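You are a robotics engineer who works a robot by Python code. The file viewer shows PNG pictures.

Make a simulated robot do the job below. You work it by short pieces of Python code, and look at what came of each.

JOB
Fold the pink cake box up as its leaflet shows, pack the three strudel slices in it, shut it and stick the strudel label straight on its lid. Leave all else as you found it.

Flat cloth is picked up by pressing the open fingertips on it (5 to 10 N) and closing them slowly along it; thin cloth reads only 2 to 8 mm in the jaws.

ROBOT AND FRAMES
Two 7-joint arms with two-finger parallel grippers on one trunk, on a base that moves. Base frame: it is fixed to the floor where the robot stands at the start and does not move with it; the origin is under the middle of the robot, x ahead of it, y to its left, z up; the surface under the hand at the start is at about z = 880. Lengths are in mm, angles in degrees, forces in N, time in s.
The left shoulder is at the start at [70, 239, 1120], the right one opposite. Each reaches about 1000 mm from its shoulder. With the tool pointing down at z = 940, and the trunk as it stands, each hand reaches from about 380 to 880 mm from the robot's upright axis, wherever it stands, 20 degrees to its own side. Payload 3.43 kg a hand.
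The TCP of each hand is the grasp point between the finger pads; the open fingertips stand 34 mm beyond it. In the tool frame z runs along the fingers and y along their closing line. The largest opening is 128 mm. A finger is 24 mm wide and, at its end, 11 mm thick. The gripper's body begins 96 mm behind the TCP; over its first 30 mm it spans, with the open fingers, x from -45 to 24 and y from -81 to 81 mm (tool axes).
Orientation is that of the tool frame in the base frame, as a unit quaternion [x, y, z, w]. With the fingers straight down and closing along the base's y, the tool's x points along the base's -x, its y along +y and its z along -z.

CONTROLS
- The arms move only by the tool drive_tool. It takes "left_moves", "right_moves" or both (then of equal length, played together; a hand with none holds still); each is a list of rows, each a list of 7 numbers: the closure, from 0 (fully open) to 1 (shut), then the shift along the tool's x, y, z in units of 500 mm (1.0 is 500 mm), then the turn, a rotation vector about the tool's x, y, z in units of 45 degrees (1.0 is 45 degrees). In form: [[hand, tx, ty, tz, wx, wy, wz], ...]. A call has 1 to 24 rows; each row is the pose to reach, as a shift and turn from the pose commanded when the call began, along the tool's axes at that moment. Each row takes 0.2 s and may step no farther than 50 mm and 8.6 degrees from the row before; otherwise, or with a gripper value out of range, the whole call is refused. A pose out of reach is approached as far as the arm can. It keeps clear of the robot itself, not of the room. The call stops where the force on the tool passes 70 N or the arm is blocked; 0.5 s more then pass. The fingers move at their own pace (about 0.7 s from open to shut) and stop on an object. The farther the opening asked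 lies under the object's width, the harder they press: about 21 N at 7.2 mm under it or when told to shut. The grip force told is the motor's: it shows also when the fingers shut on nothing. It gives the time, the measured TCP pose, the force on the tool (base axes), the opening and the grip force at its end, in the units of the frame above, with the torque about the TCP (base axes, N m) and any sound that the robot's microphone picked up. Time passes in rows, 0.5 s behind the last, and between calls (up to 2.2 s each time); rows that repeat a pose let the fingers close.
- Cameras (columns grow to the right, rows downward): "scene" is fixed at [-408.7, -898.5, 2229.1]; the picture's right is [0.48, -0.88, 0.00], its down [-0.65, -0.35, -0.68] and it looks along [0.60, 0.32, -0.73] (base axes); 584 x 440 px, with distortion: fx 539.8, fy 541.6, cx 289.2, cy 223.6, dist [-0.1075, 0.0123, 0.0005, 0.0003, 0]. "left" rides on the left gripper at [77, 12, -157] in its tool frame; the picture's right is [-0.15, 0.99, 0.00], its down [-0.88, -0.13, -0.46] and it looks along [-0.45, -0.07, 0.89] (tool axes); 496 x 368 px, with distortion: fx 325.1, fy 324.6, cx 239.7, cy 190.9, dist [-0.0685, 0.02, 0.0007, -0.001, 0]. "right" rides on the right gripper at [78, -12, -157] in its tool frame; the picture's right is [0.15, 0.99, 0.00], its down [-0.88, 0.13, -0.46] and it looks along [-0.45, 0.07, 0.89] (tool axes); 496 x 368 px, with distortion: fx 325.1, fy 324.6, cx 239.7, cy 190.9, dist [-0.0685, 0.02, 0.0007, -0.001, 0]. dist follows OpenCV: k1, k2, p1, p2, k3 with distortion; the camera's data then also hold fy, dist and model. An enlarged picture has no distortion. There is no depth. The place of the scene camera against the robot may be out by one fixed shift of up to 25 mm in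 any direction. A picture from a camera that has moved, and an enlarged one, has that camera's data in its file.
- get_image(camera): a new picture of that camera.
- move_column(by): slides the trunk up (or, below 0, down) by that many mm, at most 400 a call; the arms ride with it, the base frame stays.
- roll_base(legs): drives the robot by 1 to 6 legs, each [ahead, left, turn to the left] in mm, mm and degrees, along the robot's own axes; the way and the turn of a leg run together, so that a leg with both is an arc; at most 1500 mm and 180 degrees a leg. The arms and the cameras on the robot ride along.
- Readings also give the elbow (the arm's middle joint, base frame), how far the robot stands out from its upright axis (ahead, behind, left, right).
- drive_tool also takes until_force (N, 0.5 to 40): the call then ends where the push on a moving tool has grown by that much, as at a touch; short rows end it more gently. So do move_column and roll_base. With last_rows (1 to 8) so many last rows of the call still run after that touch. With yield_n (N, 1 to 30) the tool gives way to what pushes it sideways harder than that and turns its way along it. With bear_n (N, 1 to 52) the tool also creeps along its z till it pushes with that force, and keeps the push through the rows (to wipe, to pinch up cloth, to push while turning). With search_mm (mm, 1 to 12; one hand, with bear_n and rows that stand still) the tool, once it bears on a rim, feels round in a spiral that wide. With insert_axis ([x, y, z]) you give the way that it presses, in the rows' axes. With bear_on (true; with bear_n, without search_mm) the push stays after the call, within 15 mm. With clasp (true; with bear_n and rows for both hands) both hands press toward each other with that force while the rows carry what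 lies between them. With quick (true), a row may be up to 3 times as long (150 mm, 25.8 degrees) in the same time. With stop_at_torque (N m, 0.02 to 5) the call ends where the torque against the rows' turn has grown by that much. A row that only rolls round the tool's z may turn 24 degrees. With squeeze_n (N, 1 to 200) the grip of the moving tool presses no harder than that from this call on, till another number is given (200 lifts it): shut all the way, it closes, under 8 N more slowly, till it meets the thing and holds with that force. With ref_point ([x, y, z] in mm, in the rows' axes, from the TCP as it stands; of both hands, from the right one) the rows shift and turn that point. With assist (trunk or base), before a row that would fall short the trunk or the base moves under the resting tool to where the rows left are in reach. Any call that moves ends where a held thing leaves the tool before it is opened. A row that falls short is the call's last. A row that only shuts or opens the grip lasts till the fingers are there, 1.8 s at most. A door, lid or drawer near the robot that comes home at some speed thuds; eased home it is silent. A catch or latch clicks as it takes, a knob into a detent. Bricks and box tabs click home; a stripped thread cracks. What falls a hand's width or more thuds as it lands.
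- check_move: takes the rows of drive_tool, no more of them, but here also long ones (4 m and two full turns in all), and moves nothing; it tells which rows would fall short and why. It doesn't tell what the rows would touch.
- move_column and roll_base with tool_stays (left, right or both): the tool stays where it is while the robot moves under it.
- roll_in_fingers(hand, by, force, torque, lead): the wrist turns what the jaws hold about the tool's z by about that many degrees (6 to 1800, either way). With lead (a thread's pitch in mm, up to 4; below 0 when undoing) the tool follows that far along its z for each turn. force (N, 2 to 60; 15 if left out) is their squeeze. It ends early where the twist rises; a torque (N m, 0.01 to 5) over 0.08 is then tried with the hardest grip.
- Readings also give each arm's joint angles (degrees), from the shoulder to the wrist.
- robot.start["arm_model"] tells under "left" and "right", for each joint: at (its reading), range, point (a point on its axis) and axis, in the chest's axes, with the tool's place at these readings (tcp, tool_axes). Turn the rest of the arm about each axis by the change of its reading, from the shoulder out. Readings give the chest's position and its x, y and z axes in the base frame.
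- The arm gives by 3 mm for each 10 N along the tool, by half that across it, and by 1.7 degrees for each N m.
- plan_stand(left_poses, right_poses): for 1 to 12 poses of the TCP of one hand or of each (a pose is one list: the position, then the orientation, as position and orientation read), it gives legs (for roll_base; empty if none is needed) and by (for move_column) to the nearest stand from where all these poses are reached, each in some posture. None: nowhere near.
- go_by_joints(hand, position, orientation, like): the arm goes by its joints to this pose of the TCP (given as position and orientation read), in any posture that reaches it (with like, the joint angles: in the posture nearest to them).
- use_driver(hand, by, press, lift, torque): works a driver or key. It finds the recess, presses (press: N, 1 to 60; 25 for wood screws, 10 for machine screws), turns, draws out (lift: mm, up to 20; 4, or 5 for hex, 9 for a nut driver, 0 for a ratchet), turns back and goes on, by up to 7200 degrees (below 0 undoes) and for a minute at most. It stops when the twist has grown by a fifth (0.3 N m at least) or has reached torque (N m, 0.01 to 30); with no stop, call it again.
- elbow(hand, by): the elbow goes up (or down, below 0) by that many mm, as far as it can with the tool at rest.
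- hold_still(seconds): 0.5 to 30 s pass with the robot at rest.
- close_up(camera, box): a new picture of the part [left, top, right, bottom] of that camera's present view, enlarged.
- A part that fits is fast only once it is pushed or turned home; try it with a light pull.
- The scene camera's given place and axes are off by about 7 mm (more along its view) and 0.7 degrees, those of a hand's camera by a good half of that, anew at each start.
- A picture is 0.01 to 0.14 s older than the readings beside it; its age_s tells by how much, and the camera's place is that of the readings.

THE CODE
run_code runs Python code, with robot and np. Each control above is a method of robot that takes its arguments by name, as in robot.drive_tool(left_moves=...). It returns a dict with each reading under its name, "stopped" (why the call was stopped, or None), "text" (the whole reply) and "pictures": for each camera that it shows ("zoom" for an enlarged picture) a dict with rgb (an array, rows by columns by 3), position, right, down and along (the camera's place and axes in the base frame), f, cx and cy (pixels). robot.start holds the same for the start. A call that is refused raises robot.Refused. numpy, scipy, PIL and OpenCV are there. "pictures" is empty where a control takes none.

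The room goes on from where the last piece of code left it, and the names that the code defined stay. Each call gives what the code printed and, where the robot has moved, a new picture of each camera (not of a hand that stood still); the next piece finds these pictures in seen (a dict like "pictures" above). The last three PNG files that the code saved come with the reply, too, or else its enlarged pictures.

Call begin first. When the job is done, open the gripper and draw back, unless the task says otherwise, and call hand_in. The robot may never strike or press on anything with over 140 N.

Request:
begin()

```text
The code runs in /workdir/runs/start0.
time: 0.0
left_position: [586.2, -36.9, 1098.9]
left_orientation: [0.0, 1.0, 0.001, -0.001]
left_ft_force: [0.7, 0.1, 0.4]
left_ft_torque: [-0.02, -0.01, 0.04]
left_finger_gap: 128.2
left_grasp_force: 0.0
left_joint angles: [104.8, 8.5, -77.2, 82.6, -77.0, 106.3, -102.4]
left_elbow: [481.0, 273.0, 1235.7]
right_position: [403.8, -446.7, 1103.2]
right_orientation: [0.001, 1.0, 0.0, -0.001]
right_ft_force: [-0.9, -1.3, 0.1]
right_ft_torque: [0.02, -0.02, -0.05]
right_finger_gap: 127.9
right_grasp_force: 0.2
right_joint angles: [-2.6, 116.4, 20.5, 119.9, -58.7, 90.7, -144.5]
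right_elbow: [109.7, -617.1, 1316.2]
trunk travel left (down, up): [-600.0, 340.0]
robot x, y, heading: [3.7, 0.4, -0.1]
stands out: [633.0, 299.0, 343.0, 708.0]
chest position: [4.8, -3.3, 1120.2]
chest axes: [[1.0, 0.0, -0.0034], [0.0, 1.0, 0.0019], [0.0034, -0.0019, 1.0]]
at 0 s; pictures: scene, right, left
```

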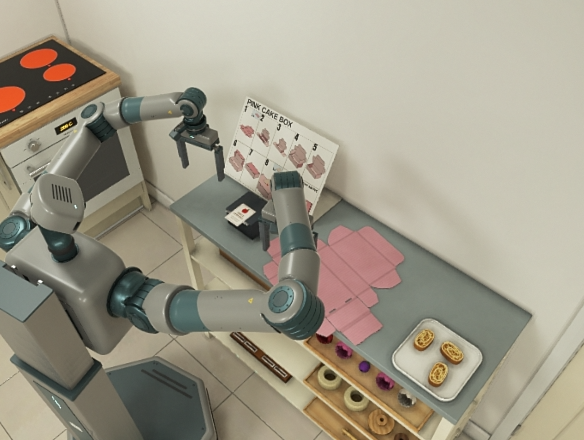

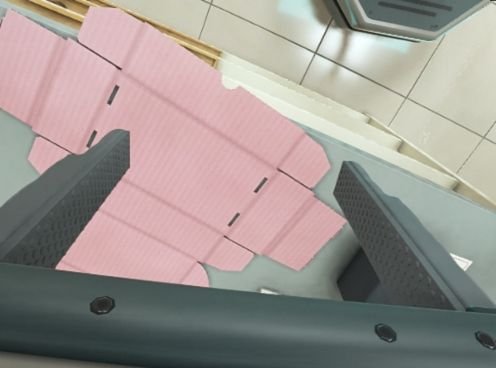

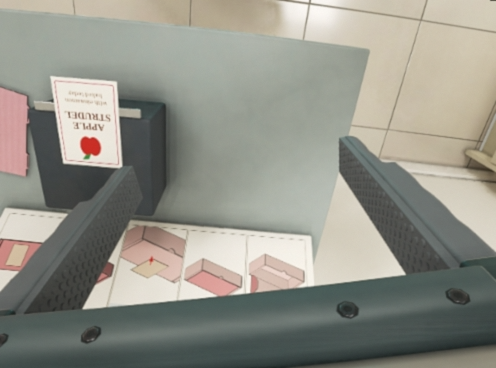

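```python
print(robot.start.keys())
for k,v in robot.start['pictures'].items():
    print(k,{a:b for a,b in v.items() if a!='rgb'})
print(robot.start['arm_model'])
r=robot.close_up(camera='scene',box=[215,85,350,220])
r=robot.close_up(camera='scene',box=[250,200,500,420])
```

```text
dict_keys(['stopped', 'text', 'time', 'left_position', 'left_orientation', 'left_ft_force', 'left_ft_torque', 'left_finger_gap', 'left_grasp_force', 'left_joint angles', 'left_elbow', 'right_position', 'right_orientation', 'right_ft_force', 'right_ft_torque', 'right_finger_gap', 'right_grasp_force', 'right_joint angles', 'right_elbow', 'trunk travel left (down, up)', 'robot x, y, heading', 'stands out', 'chest position', 'chest axes', 'pictures', 'arm_model'])
scene {'position': array([-408.7, -898.5, 2229.1]), 'right': array([ 0.4769, -0.8789,  0.    ]), 'down': array([-0.6455, -0.3503, -0.6787]), 'along': array([ 0.5965,  0.3237, -0.7345]), 'f': 539.8, 'cx': 289.2, 'cy': 223.6, 'fy': 541.6, 'dist': array([-0.1075,  0.0123,  0.0005,  0.0003,  0.    ]), 'model': 'radial', 'age_s': 0.115}
right {'position': array([ 326.1, -459.2, 1259.1]), 'right': array([-1.475e-01,  9.890e-01,  9.000e-04]), 'down': array([0.8803, 0.1308, 0.4559]), 'along': array([ 0.4508,  0.068 , -0.89  ]), 'f': 325.1, 'cx': 239.7, 'cy': 190.9, 'fy': 324.6, 'dist': array([-0.0685,  0.02  ,  0.0007, -0.001 ,  0.    ]), 'model': 'radial', 'age_s': 0.119}
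left {'position': array([ 508.3,  -26.6, 1256.9]), 'right': array([0.147 , 0.9891, 0.0011]), 'down': array([ 0.881 , -0.1314,  0.4544]), 'along': array([ 0.4496, -0.0658, -0.8908]), 'f': 325.1, 'cx': 239.7, 'cy': 190.9, 'fy': 324.6, 'dist': array([-0.0685,  0.02  ,  0.0007, -0.001 ,  0.    ]), 'model': 'radial', 'age_s': 0.109}
{'left': {'at': [104.81, 8.54, -77.17, 82.57, -76.99, 106.32, -102.44], 'range': [[-66.0, 170.0], [-23.0, 147.0], [-147.0, 147.0], [2.0, 144.0], [-164.0, 164.0], [-115.0, 115.0], [-172.0, 172.0]], 'point': [[66.2, 165.4, 0.3], [66.2, 241.5, 0.1], [188.9, 260.7, 33.0], [478.1, 273.9, 118.0], [530.7, 181.9, 155.9], [577.7, -32.4, 221.1], [578.0, -32.6, 166.1]], 'axis': [[0.0, -1.0, 0.0019], [-0.259, 0.0018, 0.9659], [-0.9552, -0.149, -0.2558], [0.2843, -0.2214, -0.9328], [-0.2051, 0.9364, -0.2847], [0.9765, 0.2155, 0.0053], [-0.006, 0.0026, 1.0]], 'slides': [False, False, False, False, False, False, False], 'tcp': [579.1, -33.1, -14.9], 'tool_axes': [[-1.0, -0.0001, -0.006], [-0.0001, 1.0, -0.0026], [0.006, -0.0026, -1.0]]}, 'right': {'at': [-2.59, 116.37, 20.53, 119.9, -58.75, 90.73, -144.46], 'range': [[-66.0, 170.0], [-23.0, 147.0], [-147.0, 147.0], [2.0, 144.0], [-164.0, 164.0], [-115.0, 115.0], [-172.0, 172.0]], 'point': [[66.2, -161.2, 0.9], [66.2, -237.4, 1.0], [68.5, -352.4, 58.3], [105.1, -615.7, 200.8], [208.6, -575.8, 219.6], [394.8, -442.7, 223.3], [395.1, -442.8, 168.3]], 'axis': [[0.0, -1.0, 0.0019], [-0.9991, 0.0001, 0.0417], [0.0185, -0.8951, 0.4455], [-0.3154, 0.4176, 0.8521], [0.8133, 0.5817, 0.016], [-0.5817, 0.8134, -0.005], [0.0056, -0.0022, -1.0]], 'slides': [False, False, False, False, False, False, False], 'tcp': [396.1, -443.2, -12.7], 'tool_axes': [[-1.0, -0.0006, -0.0056], [-0.0006, 1.0, -0.0022], [0.0056, -0.0022, -1.0]]}}
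at 0 s; pictures: 002_zoom.png, 003_zoom.png
```

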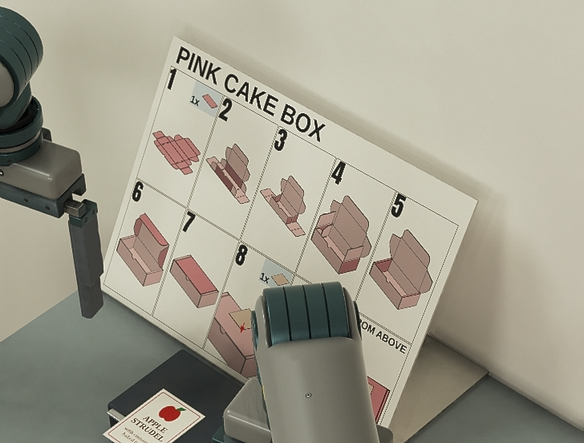

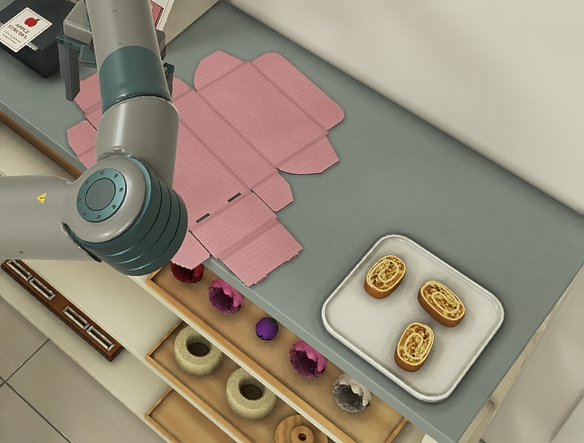

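```python
import cv2
from scipy.spatial.transform import Rotation as R, Slerp
from PIL import Image
np.set_printoptions(precision=1,suppress=True,linewidth=160)
def ray(p,u,v):
    K=np.array([[p['f'],0,p['cx']],[0,p.get('fy',p['f']),p['cy']],[0,0,1.]])
    d=p.get('dist',None)
    d=np.zeros(5) if d is None else np.array(d,float)
    xy=cv2.undistortPoints(np.array([[[u,v]]],float),K,d)[0,0]
    w=np.array(p['right'])*xy[0]+np.array(p['down'])*xy[1]+np.array(p['along'])
    return np.array(p['position'],float),w/np.linalg.norm(w)
def onz(p,u,v,z=880):
    o,w=ray(p,u,v); return o+w*(z-o[2])/w[2]
def proj(p,X):
    X=np.atleast_2d(np.array(X,float))-np.array(p['position'])
    Y=np.stack([X@np.array(p['right']),X@np.array(p['down']),X@np.array(p['along'])],1)
    K=np.array([[p['f'],0,p['cx']],[0,p.get('fy',p['f']),p['cy']],[0,0,1.]])
    d=p.get('dist',None)
    d=np.zeros(5) if d is None else np.array(d,float)
    return cv2.projectPoints(Y.reshape(-1,1,3),np.zeros(3),np.zeros(3),K,d)[0].reshape(-1,2)
def tri(obs):
    A=np.zeros((3,3));b=np.zeros(3)
    for p,u,v in obs:
        o,w=ray(p,u,v);M=np.eye(3)-np.outer(w,w);A+=M;b+=M@o
    X=np.linalg.solve(A,b)
    res=[np.linalg.norm(np.cross(X-ray(p,u,v)[0],ray(p,u,v)[1])) for p,u,v in obs]
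    return X,np.array(res)
S=robot.start['pictures']
for n,(u,v) in dict(tFL=(170,207),tFR=(455,424),tBR=(532,316),tBL=(220,173),tray=(437,360),lab=(240,215),leafL=(224,175),boxlid1=(367,226),boxlid2=(405,258),wing=(359,343)).items():
    print(n,onz(S['scene'],u,v))
for n,(u,v) in dict(slot1=(113,95),slot2=(92,139),s3=(261,185),s4=(234,219),notch=(230,85),c1=(123,70),c2=(279,168)).items():
    print(n,onz(S['right'],u,v))
for n,(u,v) in dict(tc=(369,49),t2=(0,9),leaf=(312,237),leaf2=(5,209)).items():
    print(n,onz(S['left'],u,v))
```

```text
tFL [556.5 102.9 880. ]
tFR [  273.8 -1015.4   880. ]
tBR [  703.9 -1124.5   880. ]
tBL [789.1  45.7 880. ]
tray [ 429.5 -913.3  880. ]
lab [ 641.3 -135.2  880. ]
leafL [786.9  26.4 880. ]
boxlid1 [ 803.2 -541.4  880. ]
boxlid2 [ 732.8 -704.5  880. ]
wing [ 376.8 -698.   880. ]
slot1 [ 416.5 -593.   880. ]
slot2 [ 473.8 -619.9  880. ]
s3 [ 505.5 -404.1  880. ]
s4 [ 562.2 -431.6  880. ]
notch [ 386.5 -460.9  880. ]
c1 [ 387.  -581.3  880. ]
c2 [ 478.5 -385.8  880. ]
tc [547.8 110.  880. ]
t2 [ 449.1 -271.2  880. ]
leaf [785.9  35.7 880. ]
leaf2 [ 678.3 -378.9  880. ]
at 0 s; pictures: none, as the robot has not moved
```

```python
ST={'r':robot.start}
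cmd={}
clo={'left':0.0,'right':0.0}
def meas(h):
    r=ST['r']; return np.array(r[h+'_position'],float),R.from_quat(r[h+'_orientation'])
def sync(h=None):
    for k in ([h] if h else ['left','right']): cmd[k]=meas(k)
sync()
LOG=[]
def upd(r):
    d=dict(ST['r']); d.update({k:v for k,v in r.items()}); ST['r']=d; LOG.append(r.get('text'))
    return r
def show(r=None,hands=('left','right')):
    r0=r; r=ST['r']
    s='t=%.1f stop=%s'%(r['time'],r0.get('stopped') if r0 else None)
    for h in hands:
        p,q=meas(h); M=q.as_matrix()
        s+='\n  %s p=%s z=%s y=%s F=%s T=%s gap=%.1f gf=%.1f'%(h[0].upper(),p,np.array2string(M[:,2],precision=3),np.array2string(M[:,1],precision=3),np.array(r[h+'_ft_force']),r[h+'_ft_torque'],r[h+'_finger_gap'],r[h+'_grasp_force'])
    if r0:
        known=('time','left_','right_','trunk travel','robot x','stands out','chest ')
        ex=[l for l in r0['text'].split('\n') if l.strip() and not l.startswith(known)]
        if ex: s+='\n  '+' | '.join(ex)
    print(s)
def frame(z,y):
    z=np.array(z,float);z/=np.linalg.norm(z);y=np.array(y,float);y=y-z*(y@z);y/=np.linalg.norm(y)
    return R.from_matrix(np.stack([np.cross(y,z),y,z],1))
def Rz(a): return R.from_euler('z',a,degrees=True)
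DOWN=R.from_quat([0,1,0,0])
def mkrow(h,p,q,c):
    p0,q0=cmd[h]
    return [float(np.clip(c,0,1))]+list(map(float,q0.inv().apply(p-p0)/500))+list(map(float,np.degrees((q0.inv()*q).as_rotvec())/45))
def interp(p0,q0,p1,q1,n):
    sl=Slerp([0,1],R.concatenate([q0,q1]))
    return [(p0+(p1-p0)*t,sl(t)) for t in np.arange(1,n+1)/n]
def nsteps(p0,q0,p1,q1,step,astep):
    return max(1,int(np.ceil(max(np.linalg.norm(p1-p0)/step,np.degrees((q0.inv()*q1).magnitude())/astep)-1e-6)))
def play(paths,quiet=False,**kw):
    # paths: {hand:[(p,q,c),...]}
    n=len(next(iter(paths.values()))); r=None
    for i in range(0,n,24):
        a={h+'_moves':[mkrow(h,*w) for w in P[i:i+24]] for h,P in paths.items()}
        r=upd(robot.drive_tool(**a,**kw))
        for h,P in paths.items():
            w=P[i:i+24][-1]; clo[h]=w[2]
            cmd[h]=(np.array(w[0],float),w[1])
            pm,qm=meas(h)
            if r['stopped'] or 'bear_n' in kw or 'yield_n' in kw or np.linalg.norm(pm-w[0])>15: sync(h)
        if r['stopped']: break
    if not quiet: show(r,list(paths))
    return r
def path(h,way,step=40,astep=7.5):
    p0,q0=cmd[h]; c=clo[h]; out=[]
    for w in way:
        p1=p0 if w[0] is None else np.array(w[0],float); q1=q0 if len(w)<2 or w[1] is None else w[1]
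        if len(w)>2 and w[2] is not None: c=w[2]
        out+=[(p,q,c) for p,q in interp(p0,q0,p1,q1,nsteps(p0,q0,p1,q1,step,astep))]
        p0,q0=p1,q1
    return out
def go(h,p=None,q=None,c=None,step=40,astep=7.5,hold=0,quiet=False,**kw):
    P=path(h,[(p,q,c)],step,astep); P+=[P[-1]]*hold
    return play({h:P},quiet=quiet,**kw)
def gov(h,way,step=40,astep=7.5,hold=0,quiet=False,**kw):
    P=path(h,way,step,astep); P+=[P[-1]]*hold
    return play({h:P},quiet=quiet,**kw)
def chk(h,way):
    P=path(h,way,1e4,60)
    r=robot.check_move(**{h+'_moves':[mkrow(h,*w) for w in P]}); print(r['text']); return r
def gapc(g): return float(np.clip(1-g/128,0,1))
def grip(h,g,**kw): return go(h,c=gapc(g),hold=2,**kw)
def pic(c):
    r=robot.get_image(camera=c); return r['pictures'][c]
def zoom(c,box):
    r=robot.close_up(camera=c,box=list(map(int,box))); return r['pictures']['zoom']
# left: look at leaflet
qL=Rz(-14)*R.from_euler('y',-35,degrees=True)*DOWN
print(qL.as_matrix())
chk('left',[([520,-110,1130],qL)])
chk('right',[([400,-520,1230],Rz(-25)*DOWN)])
```

```text
[[-0.8  0.2  0.6]
 [ 0.2  1.  -0.1]
 [-0.6  0.  -0.8]]
every row is in reach
every row is in reach
at 0 s; pictures: scene
```

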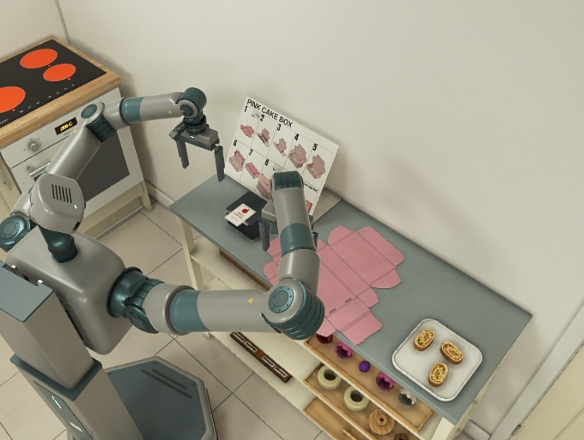

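```python
qL=Rz(-14)*R.from_euler('y',-50,degrees=True)*DOWN
go('right',[400,-540,1230],Rz(-25)*DOWN)
go('left',[570,-135,1130],qL)
```

```text
t=2.1 stop=None
  R p=[ 398.6 -540.  1228.5] z=[-0.    -0.002 -1.   ] y=[ 0.418  0.908 -0.002] F=[ 0.5  0.4 -0.7] T=[0.02, 0.01, 0.02] gap=127.9 gf=0.0
  right joints allow a turn about the tool's z of: [330.0, -40.0]
t=4.8 stop=None
  L p=[ 568.8 -134.3 1132.2] z=[ 0.742 -0.187 -0.644] y=[ 0.243  0.97  -0.001] F=[-0.4  0.7 -1. ] T=[-0.03, -0.01, 0.02] gap=128.2 gf=0.1
  left joints allow a turn about the tool's z of: [100.0, -270.0]
at 5 s; pictures: scene, right, left
```

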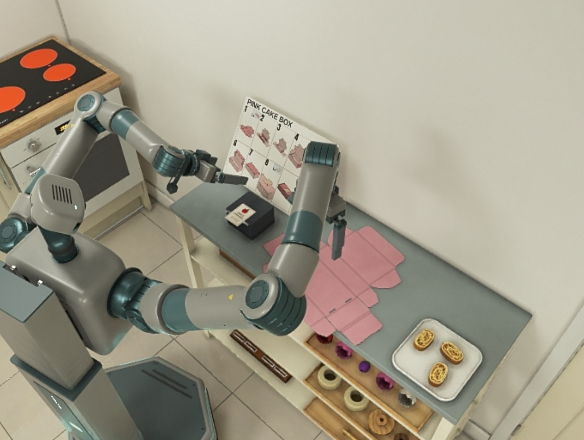

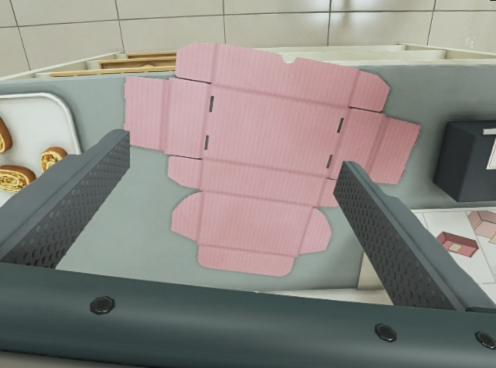

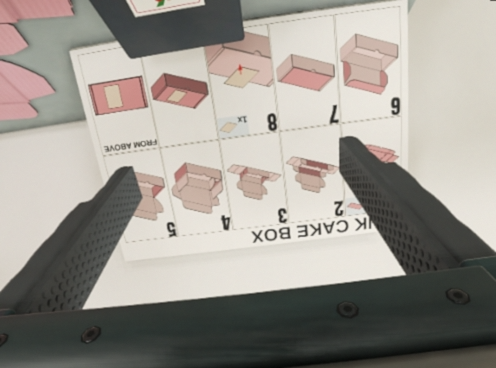

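```python
P0=dict(seen)
def zs(c,box,name,rot=2,scale=2):
    p=zoom(c,box); im=Image.fromarray(np.rot90(p['rgb'],rot).copy())
    if scale!=1: im=im.resize((int(im.width*scale),int(im.height*scale)),Image.LANCZOS)
    im.save(name); return p
a=zs('left',[235,125,365,225],'a.png')
a=zs('left',[125,140,245,230],'b.png')
a=zs('left',[75,20,285,165],'c.png')
```

```text
at 5 s; pictures: a.png, b.png, c.png
```

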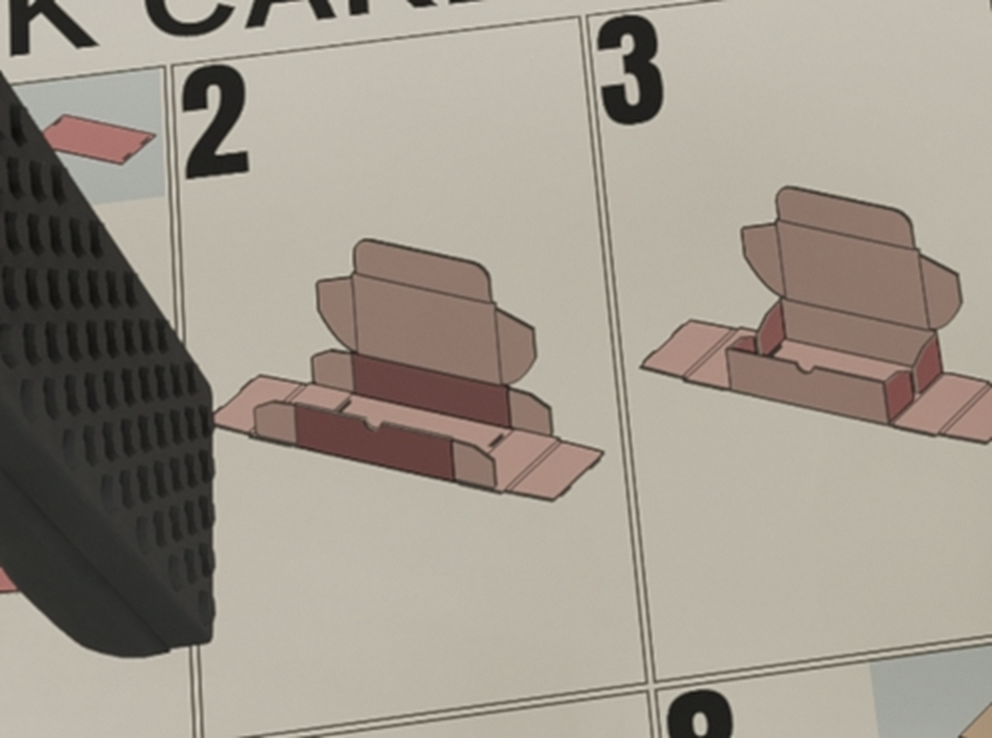

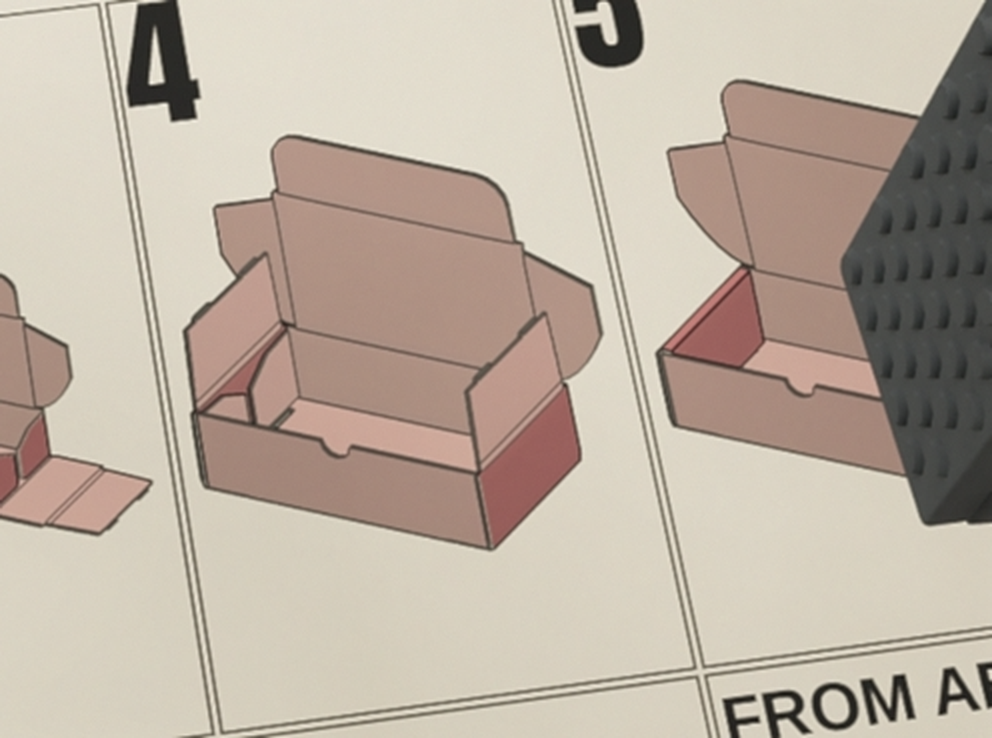

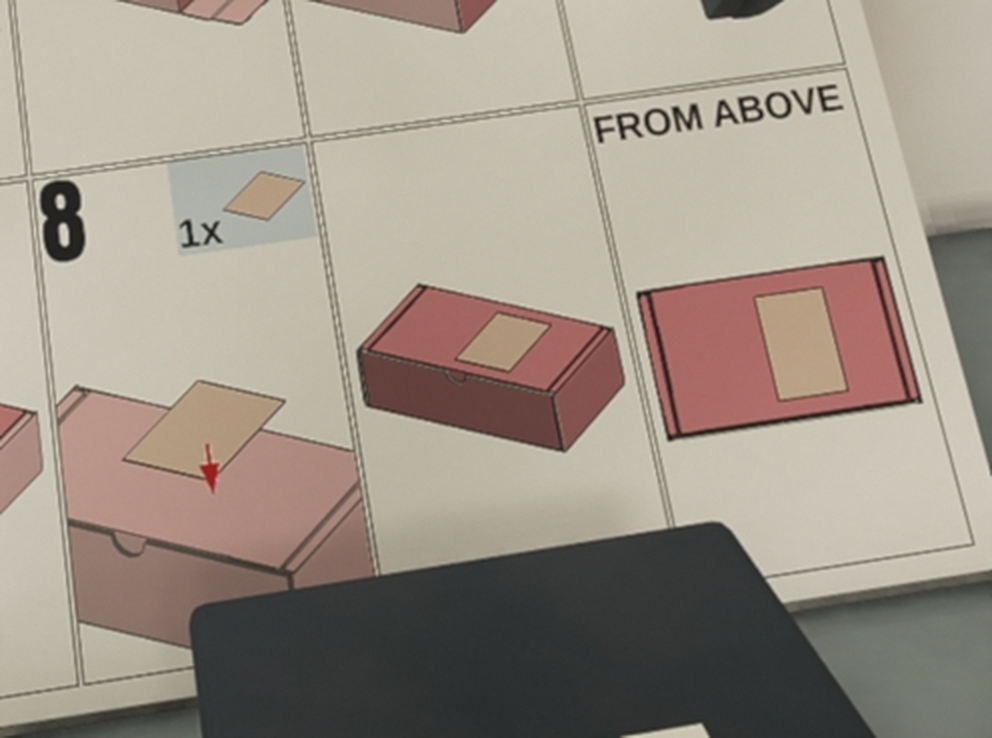

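```python
a=zs('left',[270,15,410,120],'a.png')
LEAF8=zs('left',[80,65,160,125],'b.png')
BL0=zs('right',[110,35,430,285],'c.png',rot=2)
```

```text
at 5 s; pictures: a.png, b.png, c.png
```

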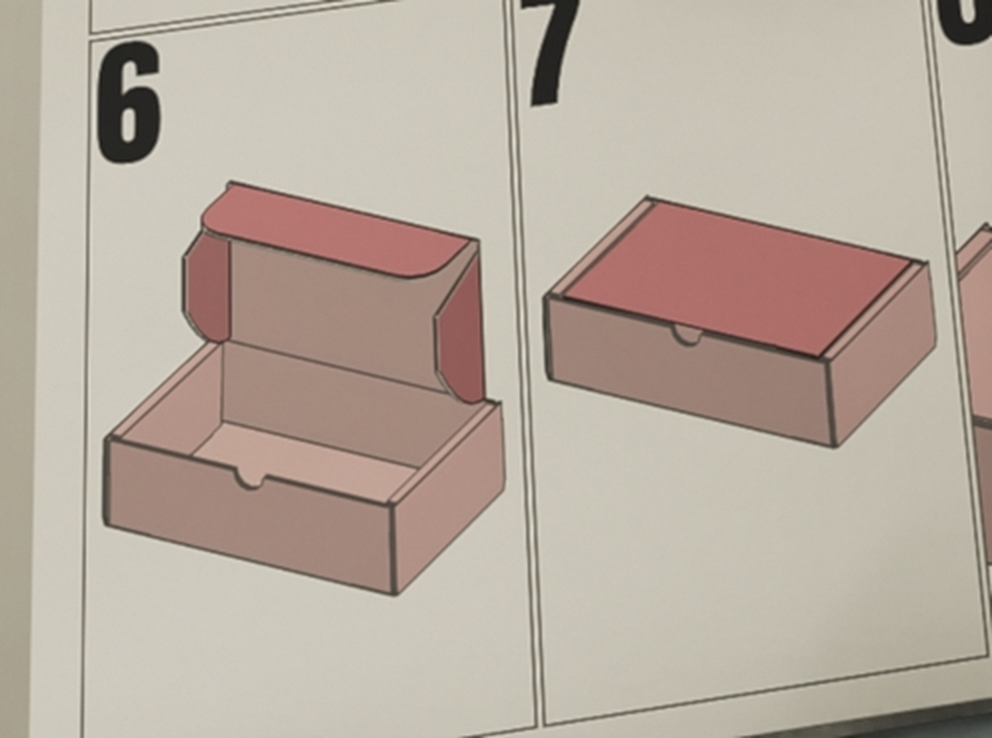

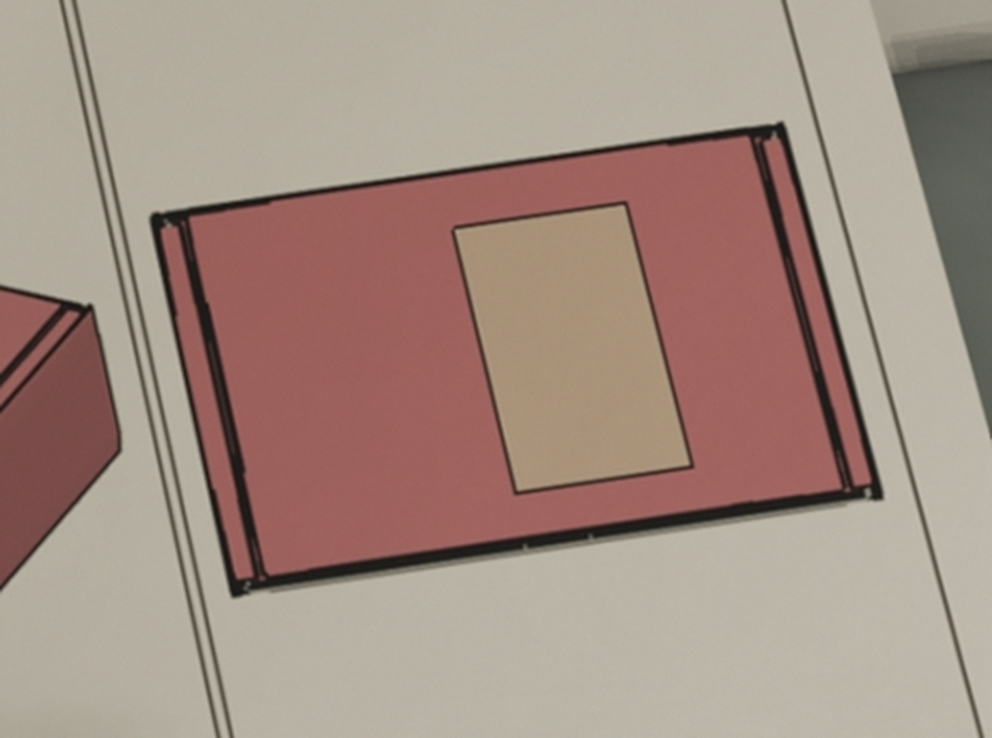

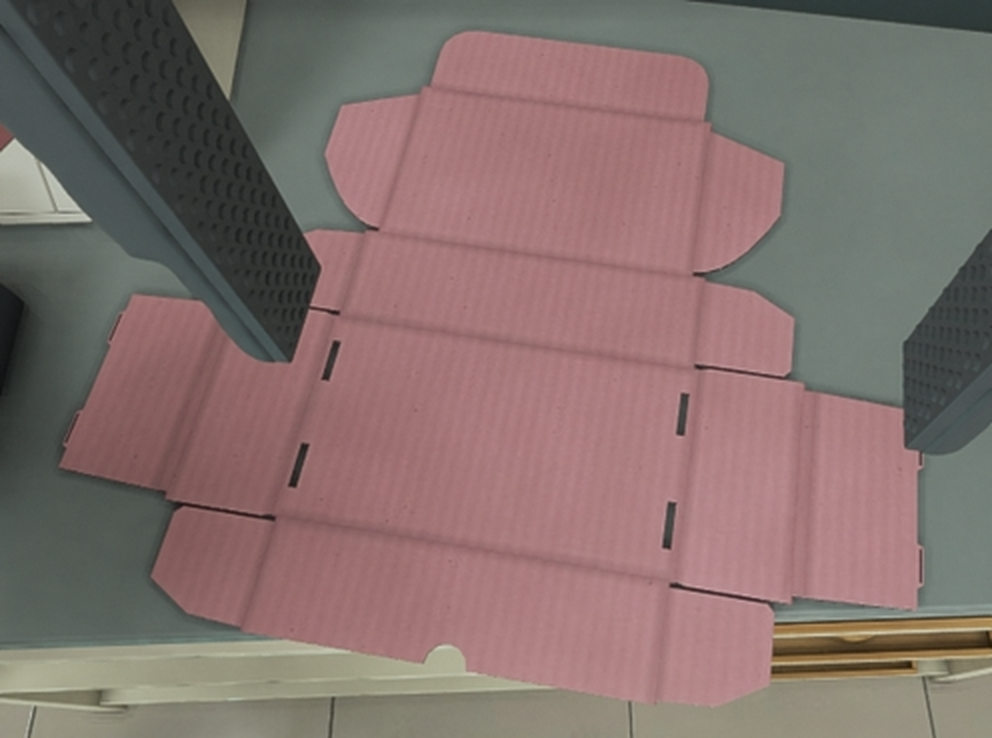

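```python
from PIL import ImageDraw
def ortho(p,O,ang,ur,vr,z=880,s=2.0,name=None,grid=20,ret=False):
    # plan view. local x = ahead (picture up), local y = left (picture left). ur=(ymax,ymin), vr=(xmax,xmin)
    W=int((ur[0]-ur[1])*s);H=int((vr[0]-vr[1])*s)
    yy,xx=np.meshgrid(ur[0]-(np.arange(W)+.5)/s,vr[0]-(np.arange(H)+.5)/s)
    L=np.stack([xx.ravel(),yy.ravel(),np.zeros(xx.size)],1)
    X=Rz(ang).apply(L)+np.array([O[0],O[1],z])
    uv=proj(p,X).astype(np.float32)
    im=cv2.remap(p['rgb'],uv[:,0].reshape(H,W),uv[:,1].reshape(H,W),cv2.INTER_CUBIC)
    if ret: return im
    I=Image.fromarray(im);d=ImageDraw.Draw(I,'RGBA')
    if grid:
        for y in range(int(np.ceil(ur[1]/grid))*grid,int(ur[0])+1,grid):
            u=(ur[0]-y)*s;d.line([(u,0),(u,H)],fill=(0,0,255,90 if y==0 else 40));d.text((u+1,1),str(y),fill=(255,255,0,255))
        for x in range(int(np.ceil(vr[1]/grid))*grid,int(vr[0])+1,grid):
            v=(vr[0]-x)*s;d.line([(0,v),(W,v)],fill=(0,0,255,90 if x==0 else 40));d.text((1,v+1),str(x),fill=(255,255,0,255))
    if name: I.save(name)
    return I
# slots in zoom picture (rotated 180, x2)
def unz(p,u,v,scale=2):
    H,W=p['rgb'].shape[:2]; return W-1-((u+.5)/scale-.5),H-1-((v+.5)/scale-.5)
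sl={'FL':(298,465),'BL':(331,360),'FR':(670,525),'BR':(683,414)}
s0={'FR':(113,95),'BR':(92,139),'FL':(261,185),'BL':(234,219)}
pts={}
for k in sl:
    u,v=unz(BL0,*sl[k]); pts[k]=onz(BL0,u,v,882)
    print(k,pts[k],tri([(BL0,u,v),(S['right'],*s0[k])]))
C=np.mean(list(pts.values()),0); d=(pts['FL']+pts['BL']-pts['FR']-pts['BR'])/2
ang=np.degrees(np.arctan2(-d[0],d[1]));print(C,ang,np.linalg.norm(d))
ortho(BL0,C,ang,(270,-270),(330,-160),882,2.0,'a.png')
ortho(P0['scene'],C,ang,(700,-650),(500,-300),882,0.8,'b.png',grid=100)
```

```text
FL [ 500.  -403.2  882. ] (array([ 489.9, -409.4,  911.9]), array([0.7, 0.7]))
BL [ 556.6 -430.6  882. ] (array([ 546.9, -433.8,  903.9]), array([0.6, 0.6]))
FR [ 411.7 -589.6  882. ] (array([ 410.4, -586.8,  898.7]), array([1.7, 1.7]))
BR [ 468.3 -616.4  882. ] (array([ 465.1, -612.6,  898.5]), array([1.6, 1.6]))
[ 484.2 -510.   882. ] -25.378440451207677 206.02945456572823
at 5 s; pictures: a.png, b.png
```

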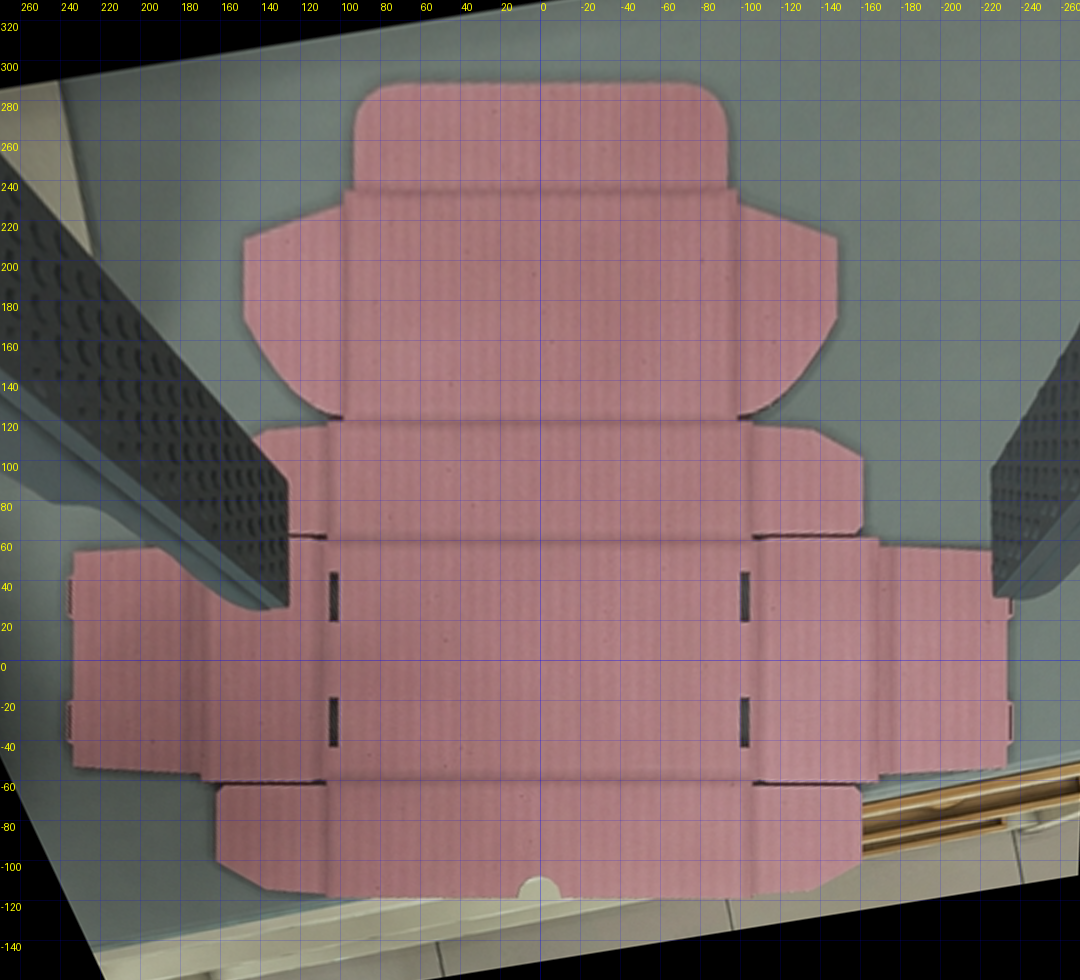

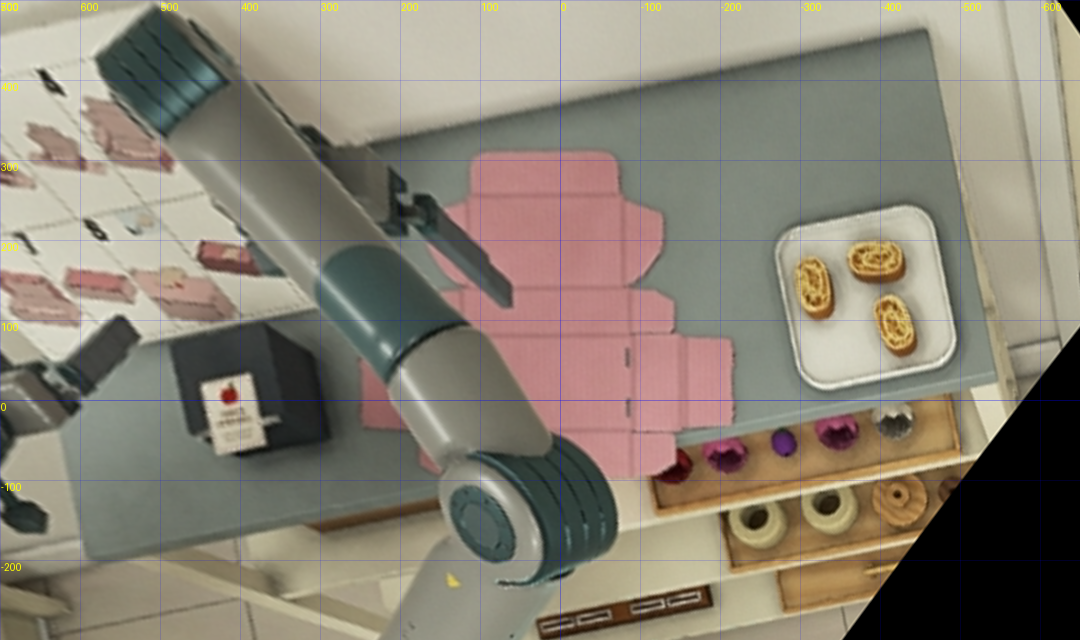

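```python
chk('left',[([480,150,1180],DOWN)])
go('left',[480,150,1180],DOWN)
go('right',[480,-250,1200],DOWN)
print(ST['r']['stands out'],ST['r']['left_joint angles'],ST['r']['right_joint angles'],ST['r']['left_elbow'],ST['r']['right_elbow'])
```

```text
every row is in reach
t=7.0 stop=None
  L p=[ 478.9  149.3 1182.5] z=[ 0.006 -0.002 -1.   ] y=[ 0.002  1.    -0.002] F=[-0.1  0.1 -0.7] T=[-0.01, 0.0, 0.01] gap=128.2 gf=0.1
  left joints allow a turn about the tool's z of: [70.0, -310.0]
t=10.0 stop=None
  R p=[ 478.2 -250.4 1200.9] z=[ 0.     0.006 -1.   ] y=[0.    1.    0.006] F=[ 0.2 -0.3 -0.1] T=[0.01, 0.0, 0.0] gap=127.9 gf=0.1
  right joints allow a turn about the tool's z of: [310.0, -50.0]
[534.0, 299.0, 531.0, 579.0] [122.8, 35.4, -84.6, 107.6, -56.5, 103.7, -102.1] [-25.6, 140.4, 51.6, 106.5, -44.1, 88.3, -130.5] [376.3, 462.1, 1323.5] [239.7, -491.6, 1421.4]
at 10 s; pictures: scene, right, left
```

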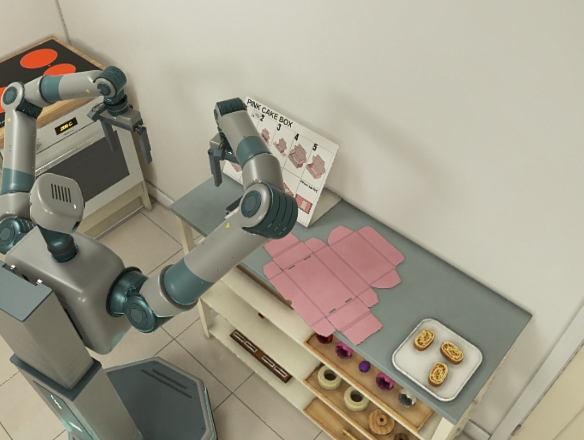

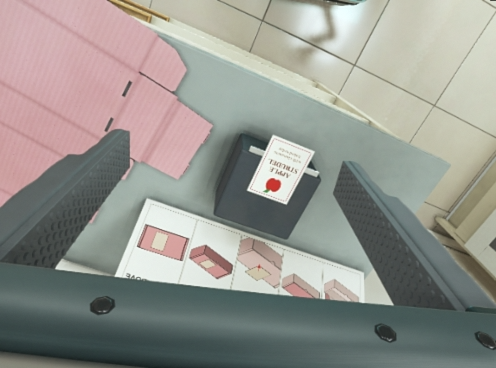

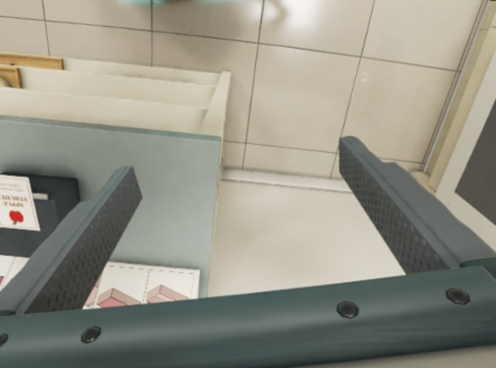

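```python
P1=dict(seen)
SC0=zs('scene',[255,215,415,345],'a.png',rot=0)
DISP0=zs('right',[205,120,335,245],'b.png')
r=upd(robot.roll_base(legs=[[0,0,-14.1],[0,-400,0]])); sync(); show(r); print(ST['r']['robot x, y, heading'],ST['r']['stands out'])
```

```text
t=13.2 stop=None
  L p=[ 401.8 -361.  1180.8] z=[ 0.002  0.002 -1.   ] y=[0.244 0.97  0.002] F=[ 0.  -0.2 -0.5] T=[0.06, -0.01, -0.01] gap=128.2 gf=0.1
  R p=[ 304.9 -750.3 1200.6] z=[ 0.002  0.004 -1.   ] y=[0.246 0.969 0.004] F=[0.6 0.6 0.5] T=[0.07, -0.01, 0.0] gap=127.9 gf=0.1
[-98.0, -386.2, -14.3] [534.0, 299.0, 528.0, 582.0]
at 13 s; pictures: scene, right, left, a.png, b.png
```

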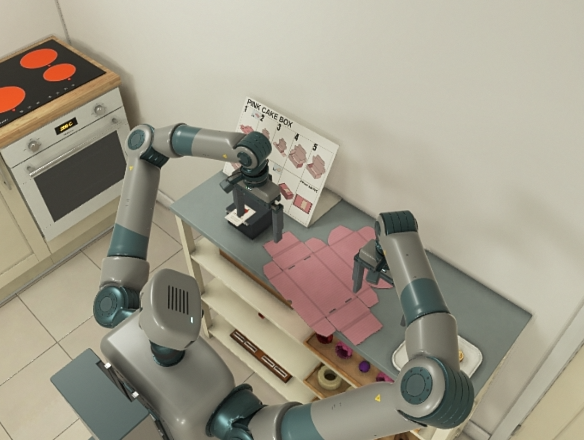

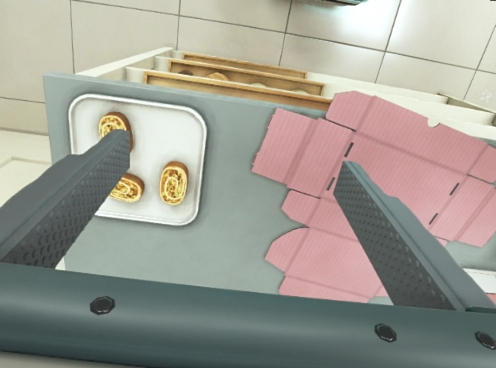

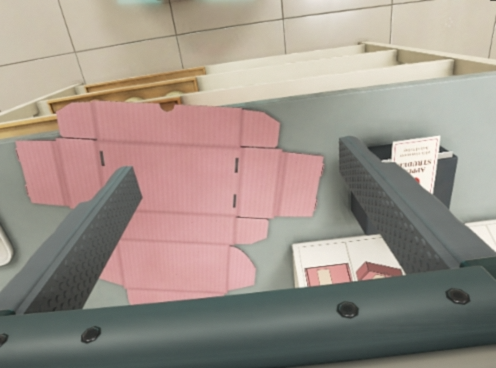

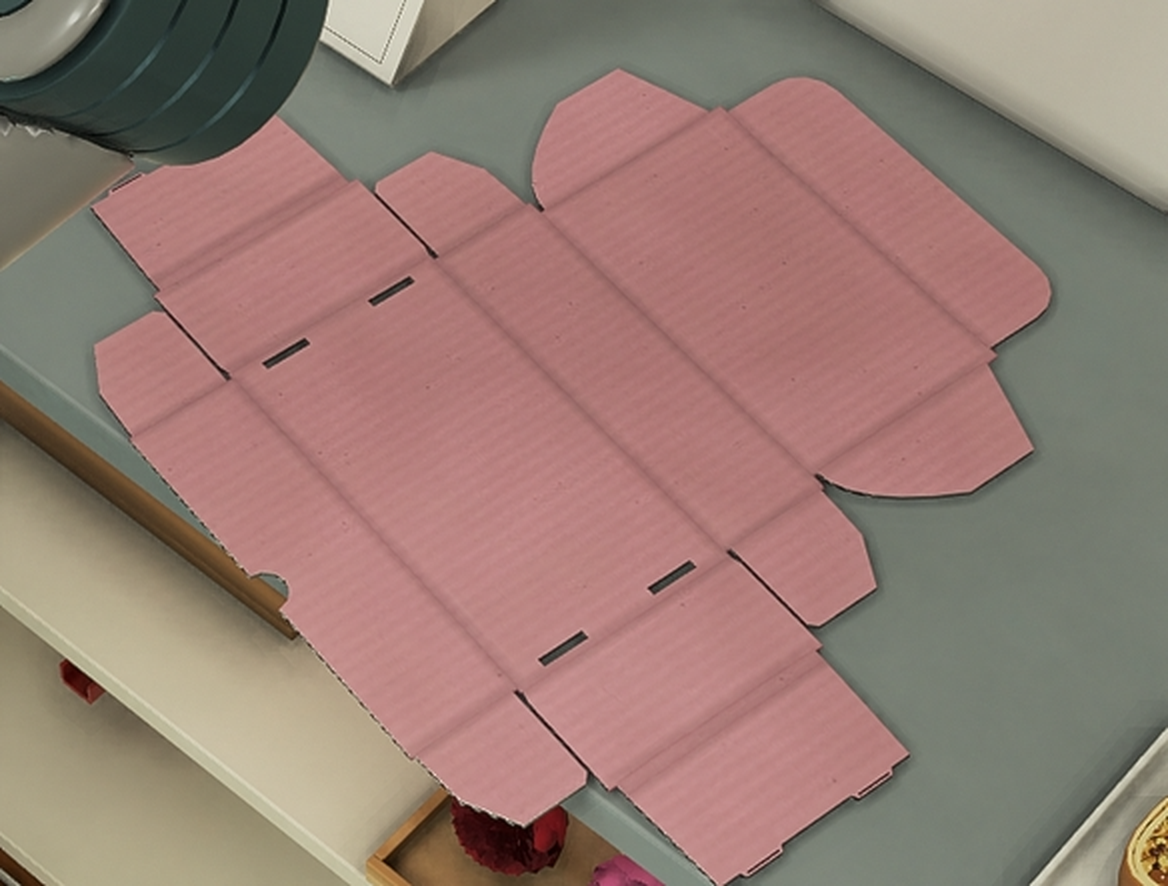

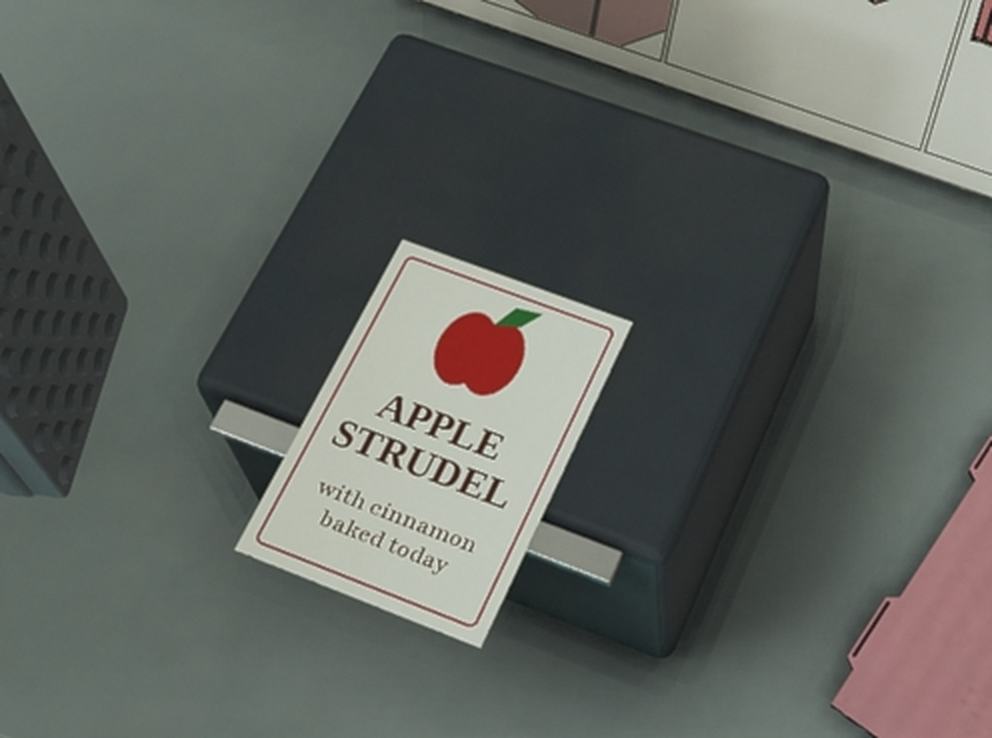

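```python
P2=dict(seen)
TA=-14.2
class Fr:
    def __init__(s,o,a): s.o=np.array(o,float); s.a=a; s.R=Rz(a)
    def p(s,x,y=None,z=None):
        v=np.array(x if y is None else [x,y,z],float); return s.o+s.R.apply(v)
    def v(s,v): return s.R.apply(np.array(v,float))
    def q(s,z,y): return frame(s.v(z),s.v(y))
    def inv(s,X): return s.R.inv().apply(np.array(X,float)-s.o)
    def iv(s,v): return s.R.inv().apply(np.array(v,float))
B=Fr([484.2,-510,880],-25.4)
go('right',B.p(140,-225,120),Rz(TA)*DOWN,c=1.0)
go('right',B.p(140,-225,70),quiet=True)
r=go('right',B.p(140,-225,20),step=3,until_force=3)
r=upd(robot.hold_still(seconds=0.6));show(r,['right'])
```

```text
t=15.4 stop=None
  R p=[ 498.8 -768.  1015.4] z=[-0.002  0.    -1.   ] y=[ 0.244  0.97  -0.   ] F=[ 0.8 -0.4 -0.3] T=[0.01, -0.02, 0.0] gap=0.0 gf=16.4
  right hand out of reach, approached as far as the arm can: row 8 (row 8: joint 1, 2 at its end (1 is at the shoulder); short by 22.0 mm and 0.0 degrees) | right joints allow a turn about the tool's z of: [300.0, -40.0]
Traceback (most recent call last):
  File "code10", line 15, in <module>
    r=go('right',B.p(140,-225,20),step=3,until_force=3)
  File "code3", line 62, in go
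    return play({h:P},quiet=quiet,**kw)
  File "code3", line 43, in play
    r=upd(robot.drive_tool(**a,**kw))
          ~~~~~~~~~~~~~~~~^^^^^^^^^^
Refused: row 1 steps farther than a row can; nothing moved
at 18 s; pictures: scene, right
```

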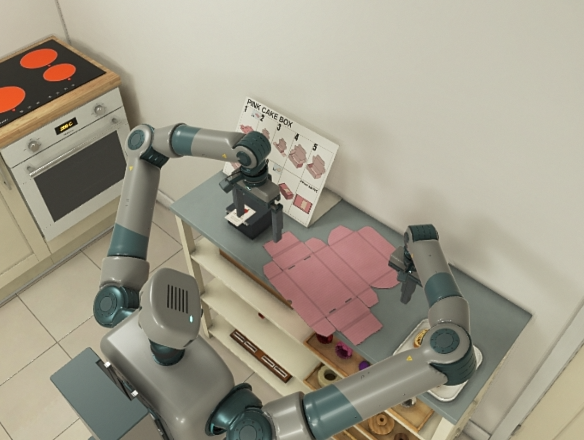

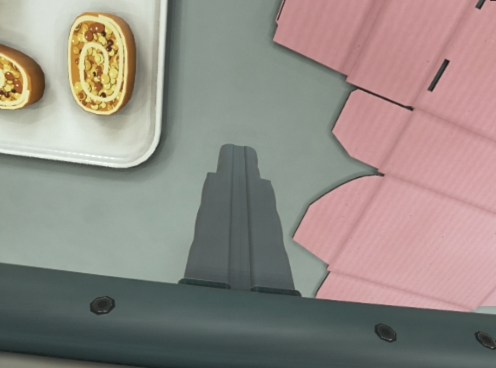

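```python
print(LOG[-1]); print(cmd['right'][0],B.p(140,-225,70))
AM=robot.start['arm_model']
def chest():
    r=ST['r']; return np.array(r['chest position'],float),np.array(r['chest axes'],float).T
def fk(h,j,ch=None):
    m=AM[h]; Rm=np.eye(3); t=np.zeros(3); pts=[]
    for a0,pt,ax,a in zip(m['at'],m['point'],m['axis'],j):
        pt=np.array(pt);ax=np.array(ax)/np.linalg.norm(ax)
        pts.append(Rm@pt+t)
        Q=cv2.Rodrigues(ax*np.radians(a-a0))[0]
        t=Rm@(pt-Q@pt)+t; Rm=Rm@Q
    p=Rm@np.array(m['tcp'])+t; M=Rm@np.array(m['tool_axes']).T
    cp,cA=ch or chest()
    return cp+cA@p,cA@M,np.array([cp+cA@x for x in pts])
for h in ('left','right'):
    p,M,pts=fk(h,ST['r'][h+'_joint angles']); print(h,p,meas(h)[0],np.degrees((R.from_matrix(M).inv()*meas(h)[1]).magnitude()));print(pts)
```

```text
time: 17.9
left_position: [402.1, -358.4, 1181.1]
left_orientation: [0.122, 0.993, -0.001, 0.0]
left_ft_force: [-0.1, 0.5, 0.2]
left_ft_torque: [0.0, 0.02, 0.03]
left_finger_gap: 128.2
left_grasp_force: 0.1
left_joint angles: [123.0, 35.4, -84.5, 107.6, -56.4, 103.8, -102.1]
left_elbow: [378.8, -34.5, 1320.2]
right_position: [501.2, -772.6, 984.7]
right_orientation: [0.124, 0.992, 0.003, 0.004]
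right_ft_force: [0.0, 0.0, 0.4]
right_ft_torque: [0.0, 0.0, -0.01]
right_finger_gap: 0.0
right_grasp_force: 16.1
right_joint angles: [-66.5, 146.2, 67.5, 86.1, -70.1, 82.3, -132.8]
right_elbow: [195.2, -931.2, 1253.8]
right hand out of reach, approached as far as the arm can: row 7 (row 7: joint 1, 2 at its end (1 is at the shoulder); short by 4.0 mm and 0.0 degrees)
right joints allow a turn about the tool's z of: [300.0, -30.0]
trunk travel left (down, up): [-600.0, 340.0]
robot x, y, heading: [-98.0, -386.2, -14.3]
stands out: [728.0, 299.0, 531.0, 538.0]
chest position: [-92.7, -389.1, 1117.2]
chest axes: [[0.9694, -0.2454, -0.0043], [0.2454, 0.9694, 0.0001], [0.0041, -0.0012, 1.0]]
[ 501.2 -772.6  984.7] [ 514.2 -773.3  950. ]
left [ 399.9 -355.4 1183. ] [ 402.1 -358.4 1181.1] 0.3658321971180819
[[  12.1 -245.  1117.2]
 [  30.8 -171.2 1117. ]
 [ 134.2 -120.5 1173.9]
 [ 383.   -31.3 1319.5]
 [ 406.4 -132.3 1363.3]
 [ 398.6 -354.1 1419. ]
 [ 398.9 -354.5 1364. ]]
right [ 497.5 -769.6  988.3] [ 501.2 -772.6  984.7] 0.18593304333869892
[[ -68.1 -561.6 1117.8]
 [ -86.8 -635.5 1117.9]
 [  -9.4 -728.7 1160.6]
 [ 197.3 -927.  1255.2]
 [ 304.7 -893.7 1252.9]
 [ 495.3 -770.1 1224.3]
 [ 495.8 -770.  1169.3]]
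at 18 s; pictures: none, as the robot has not moved
```

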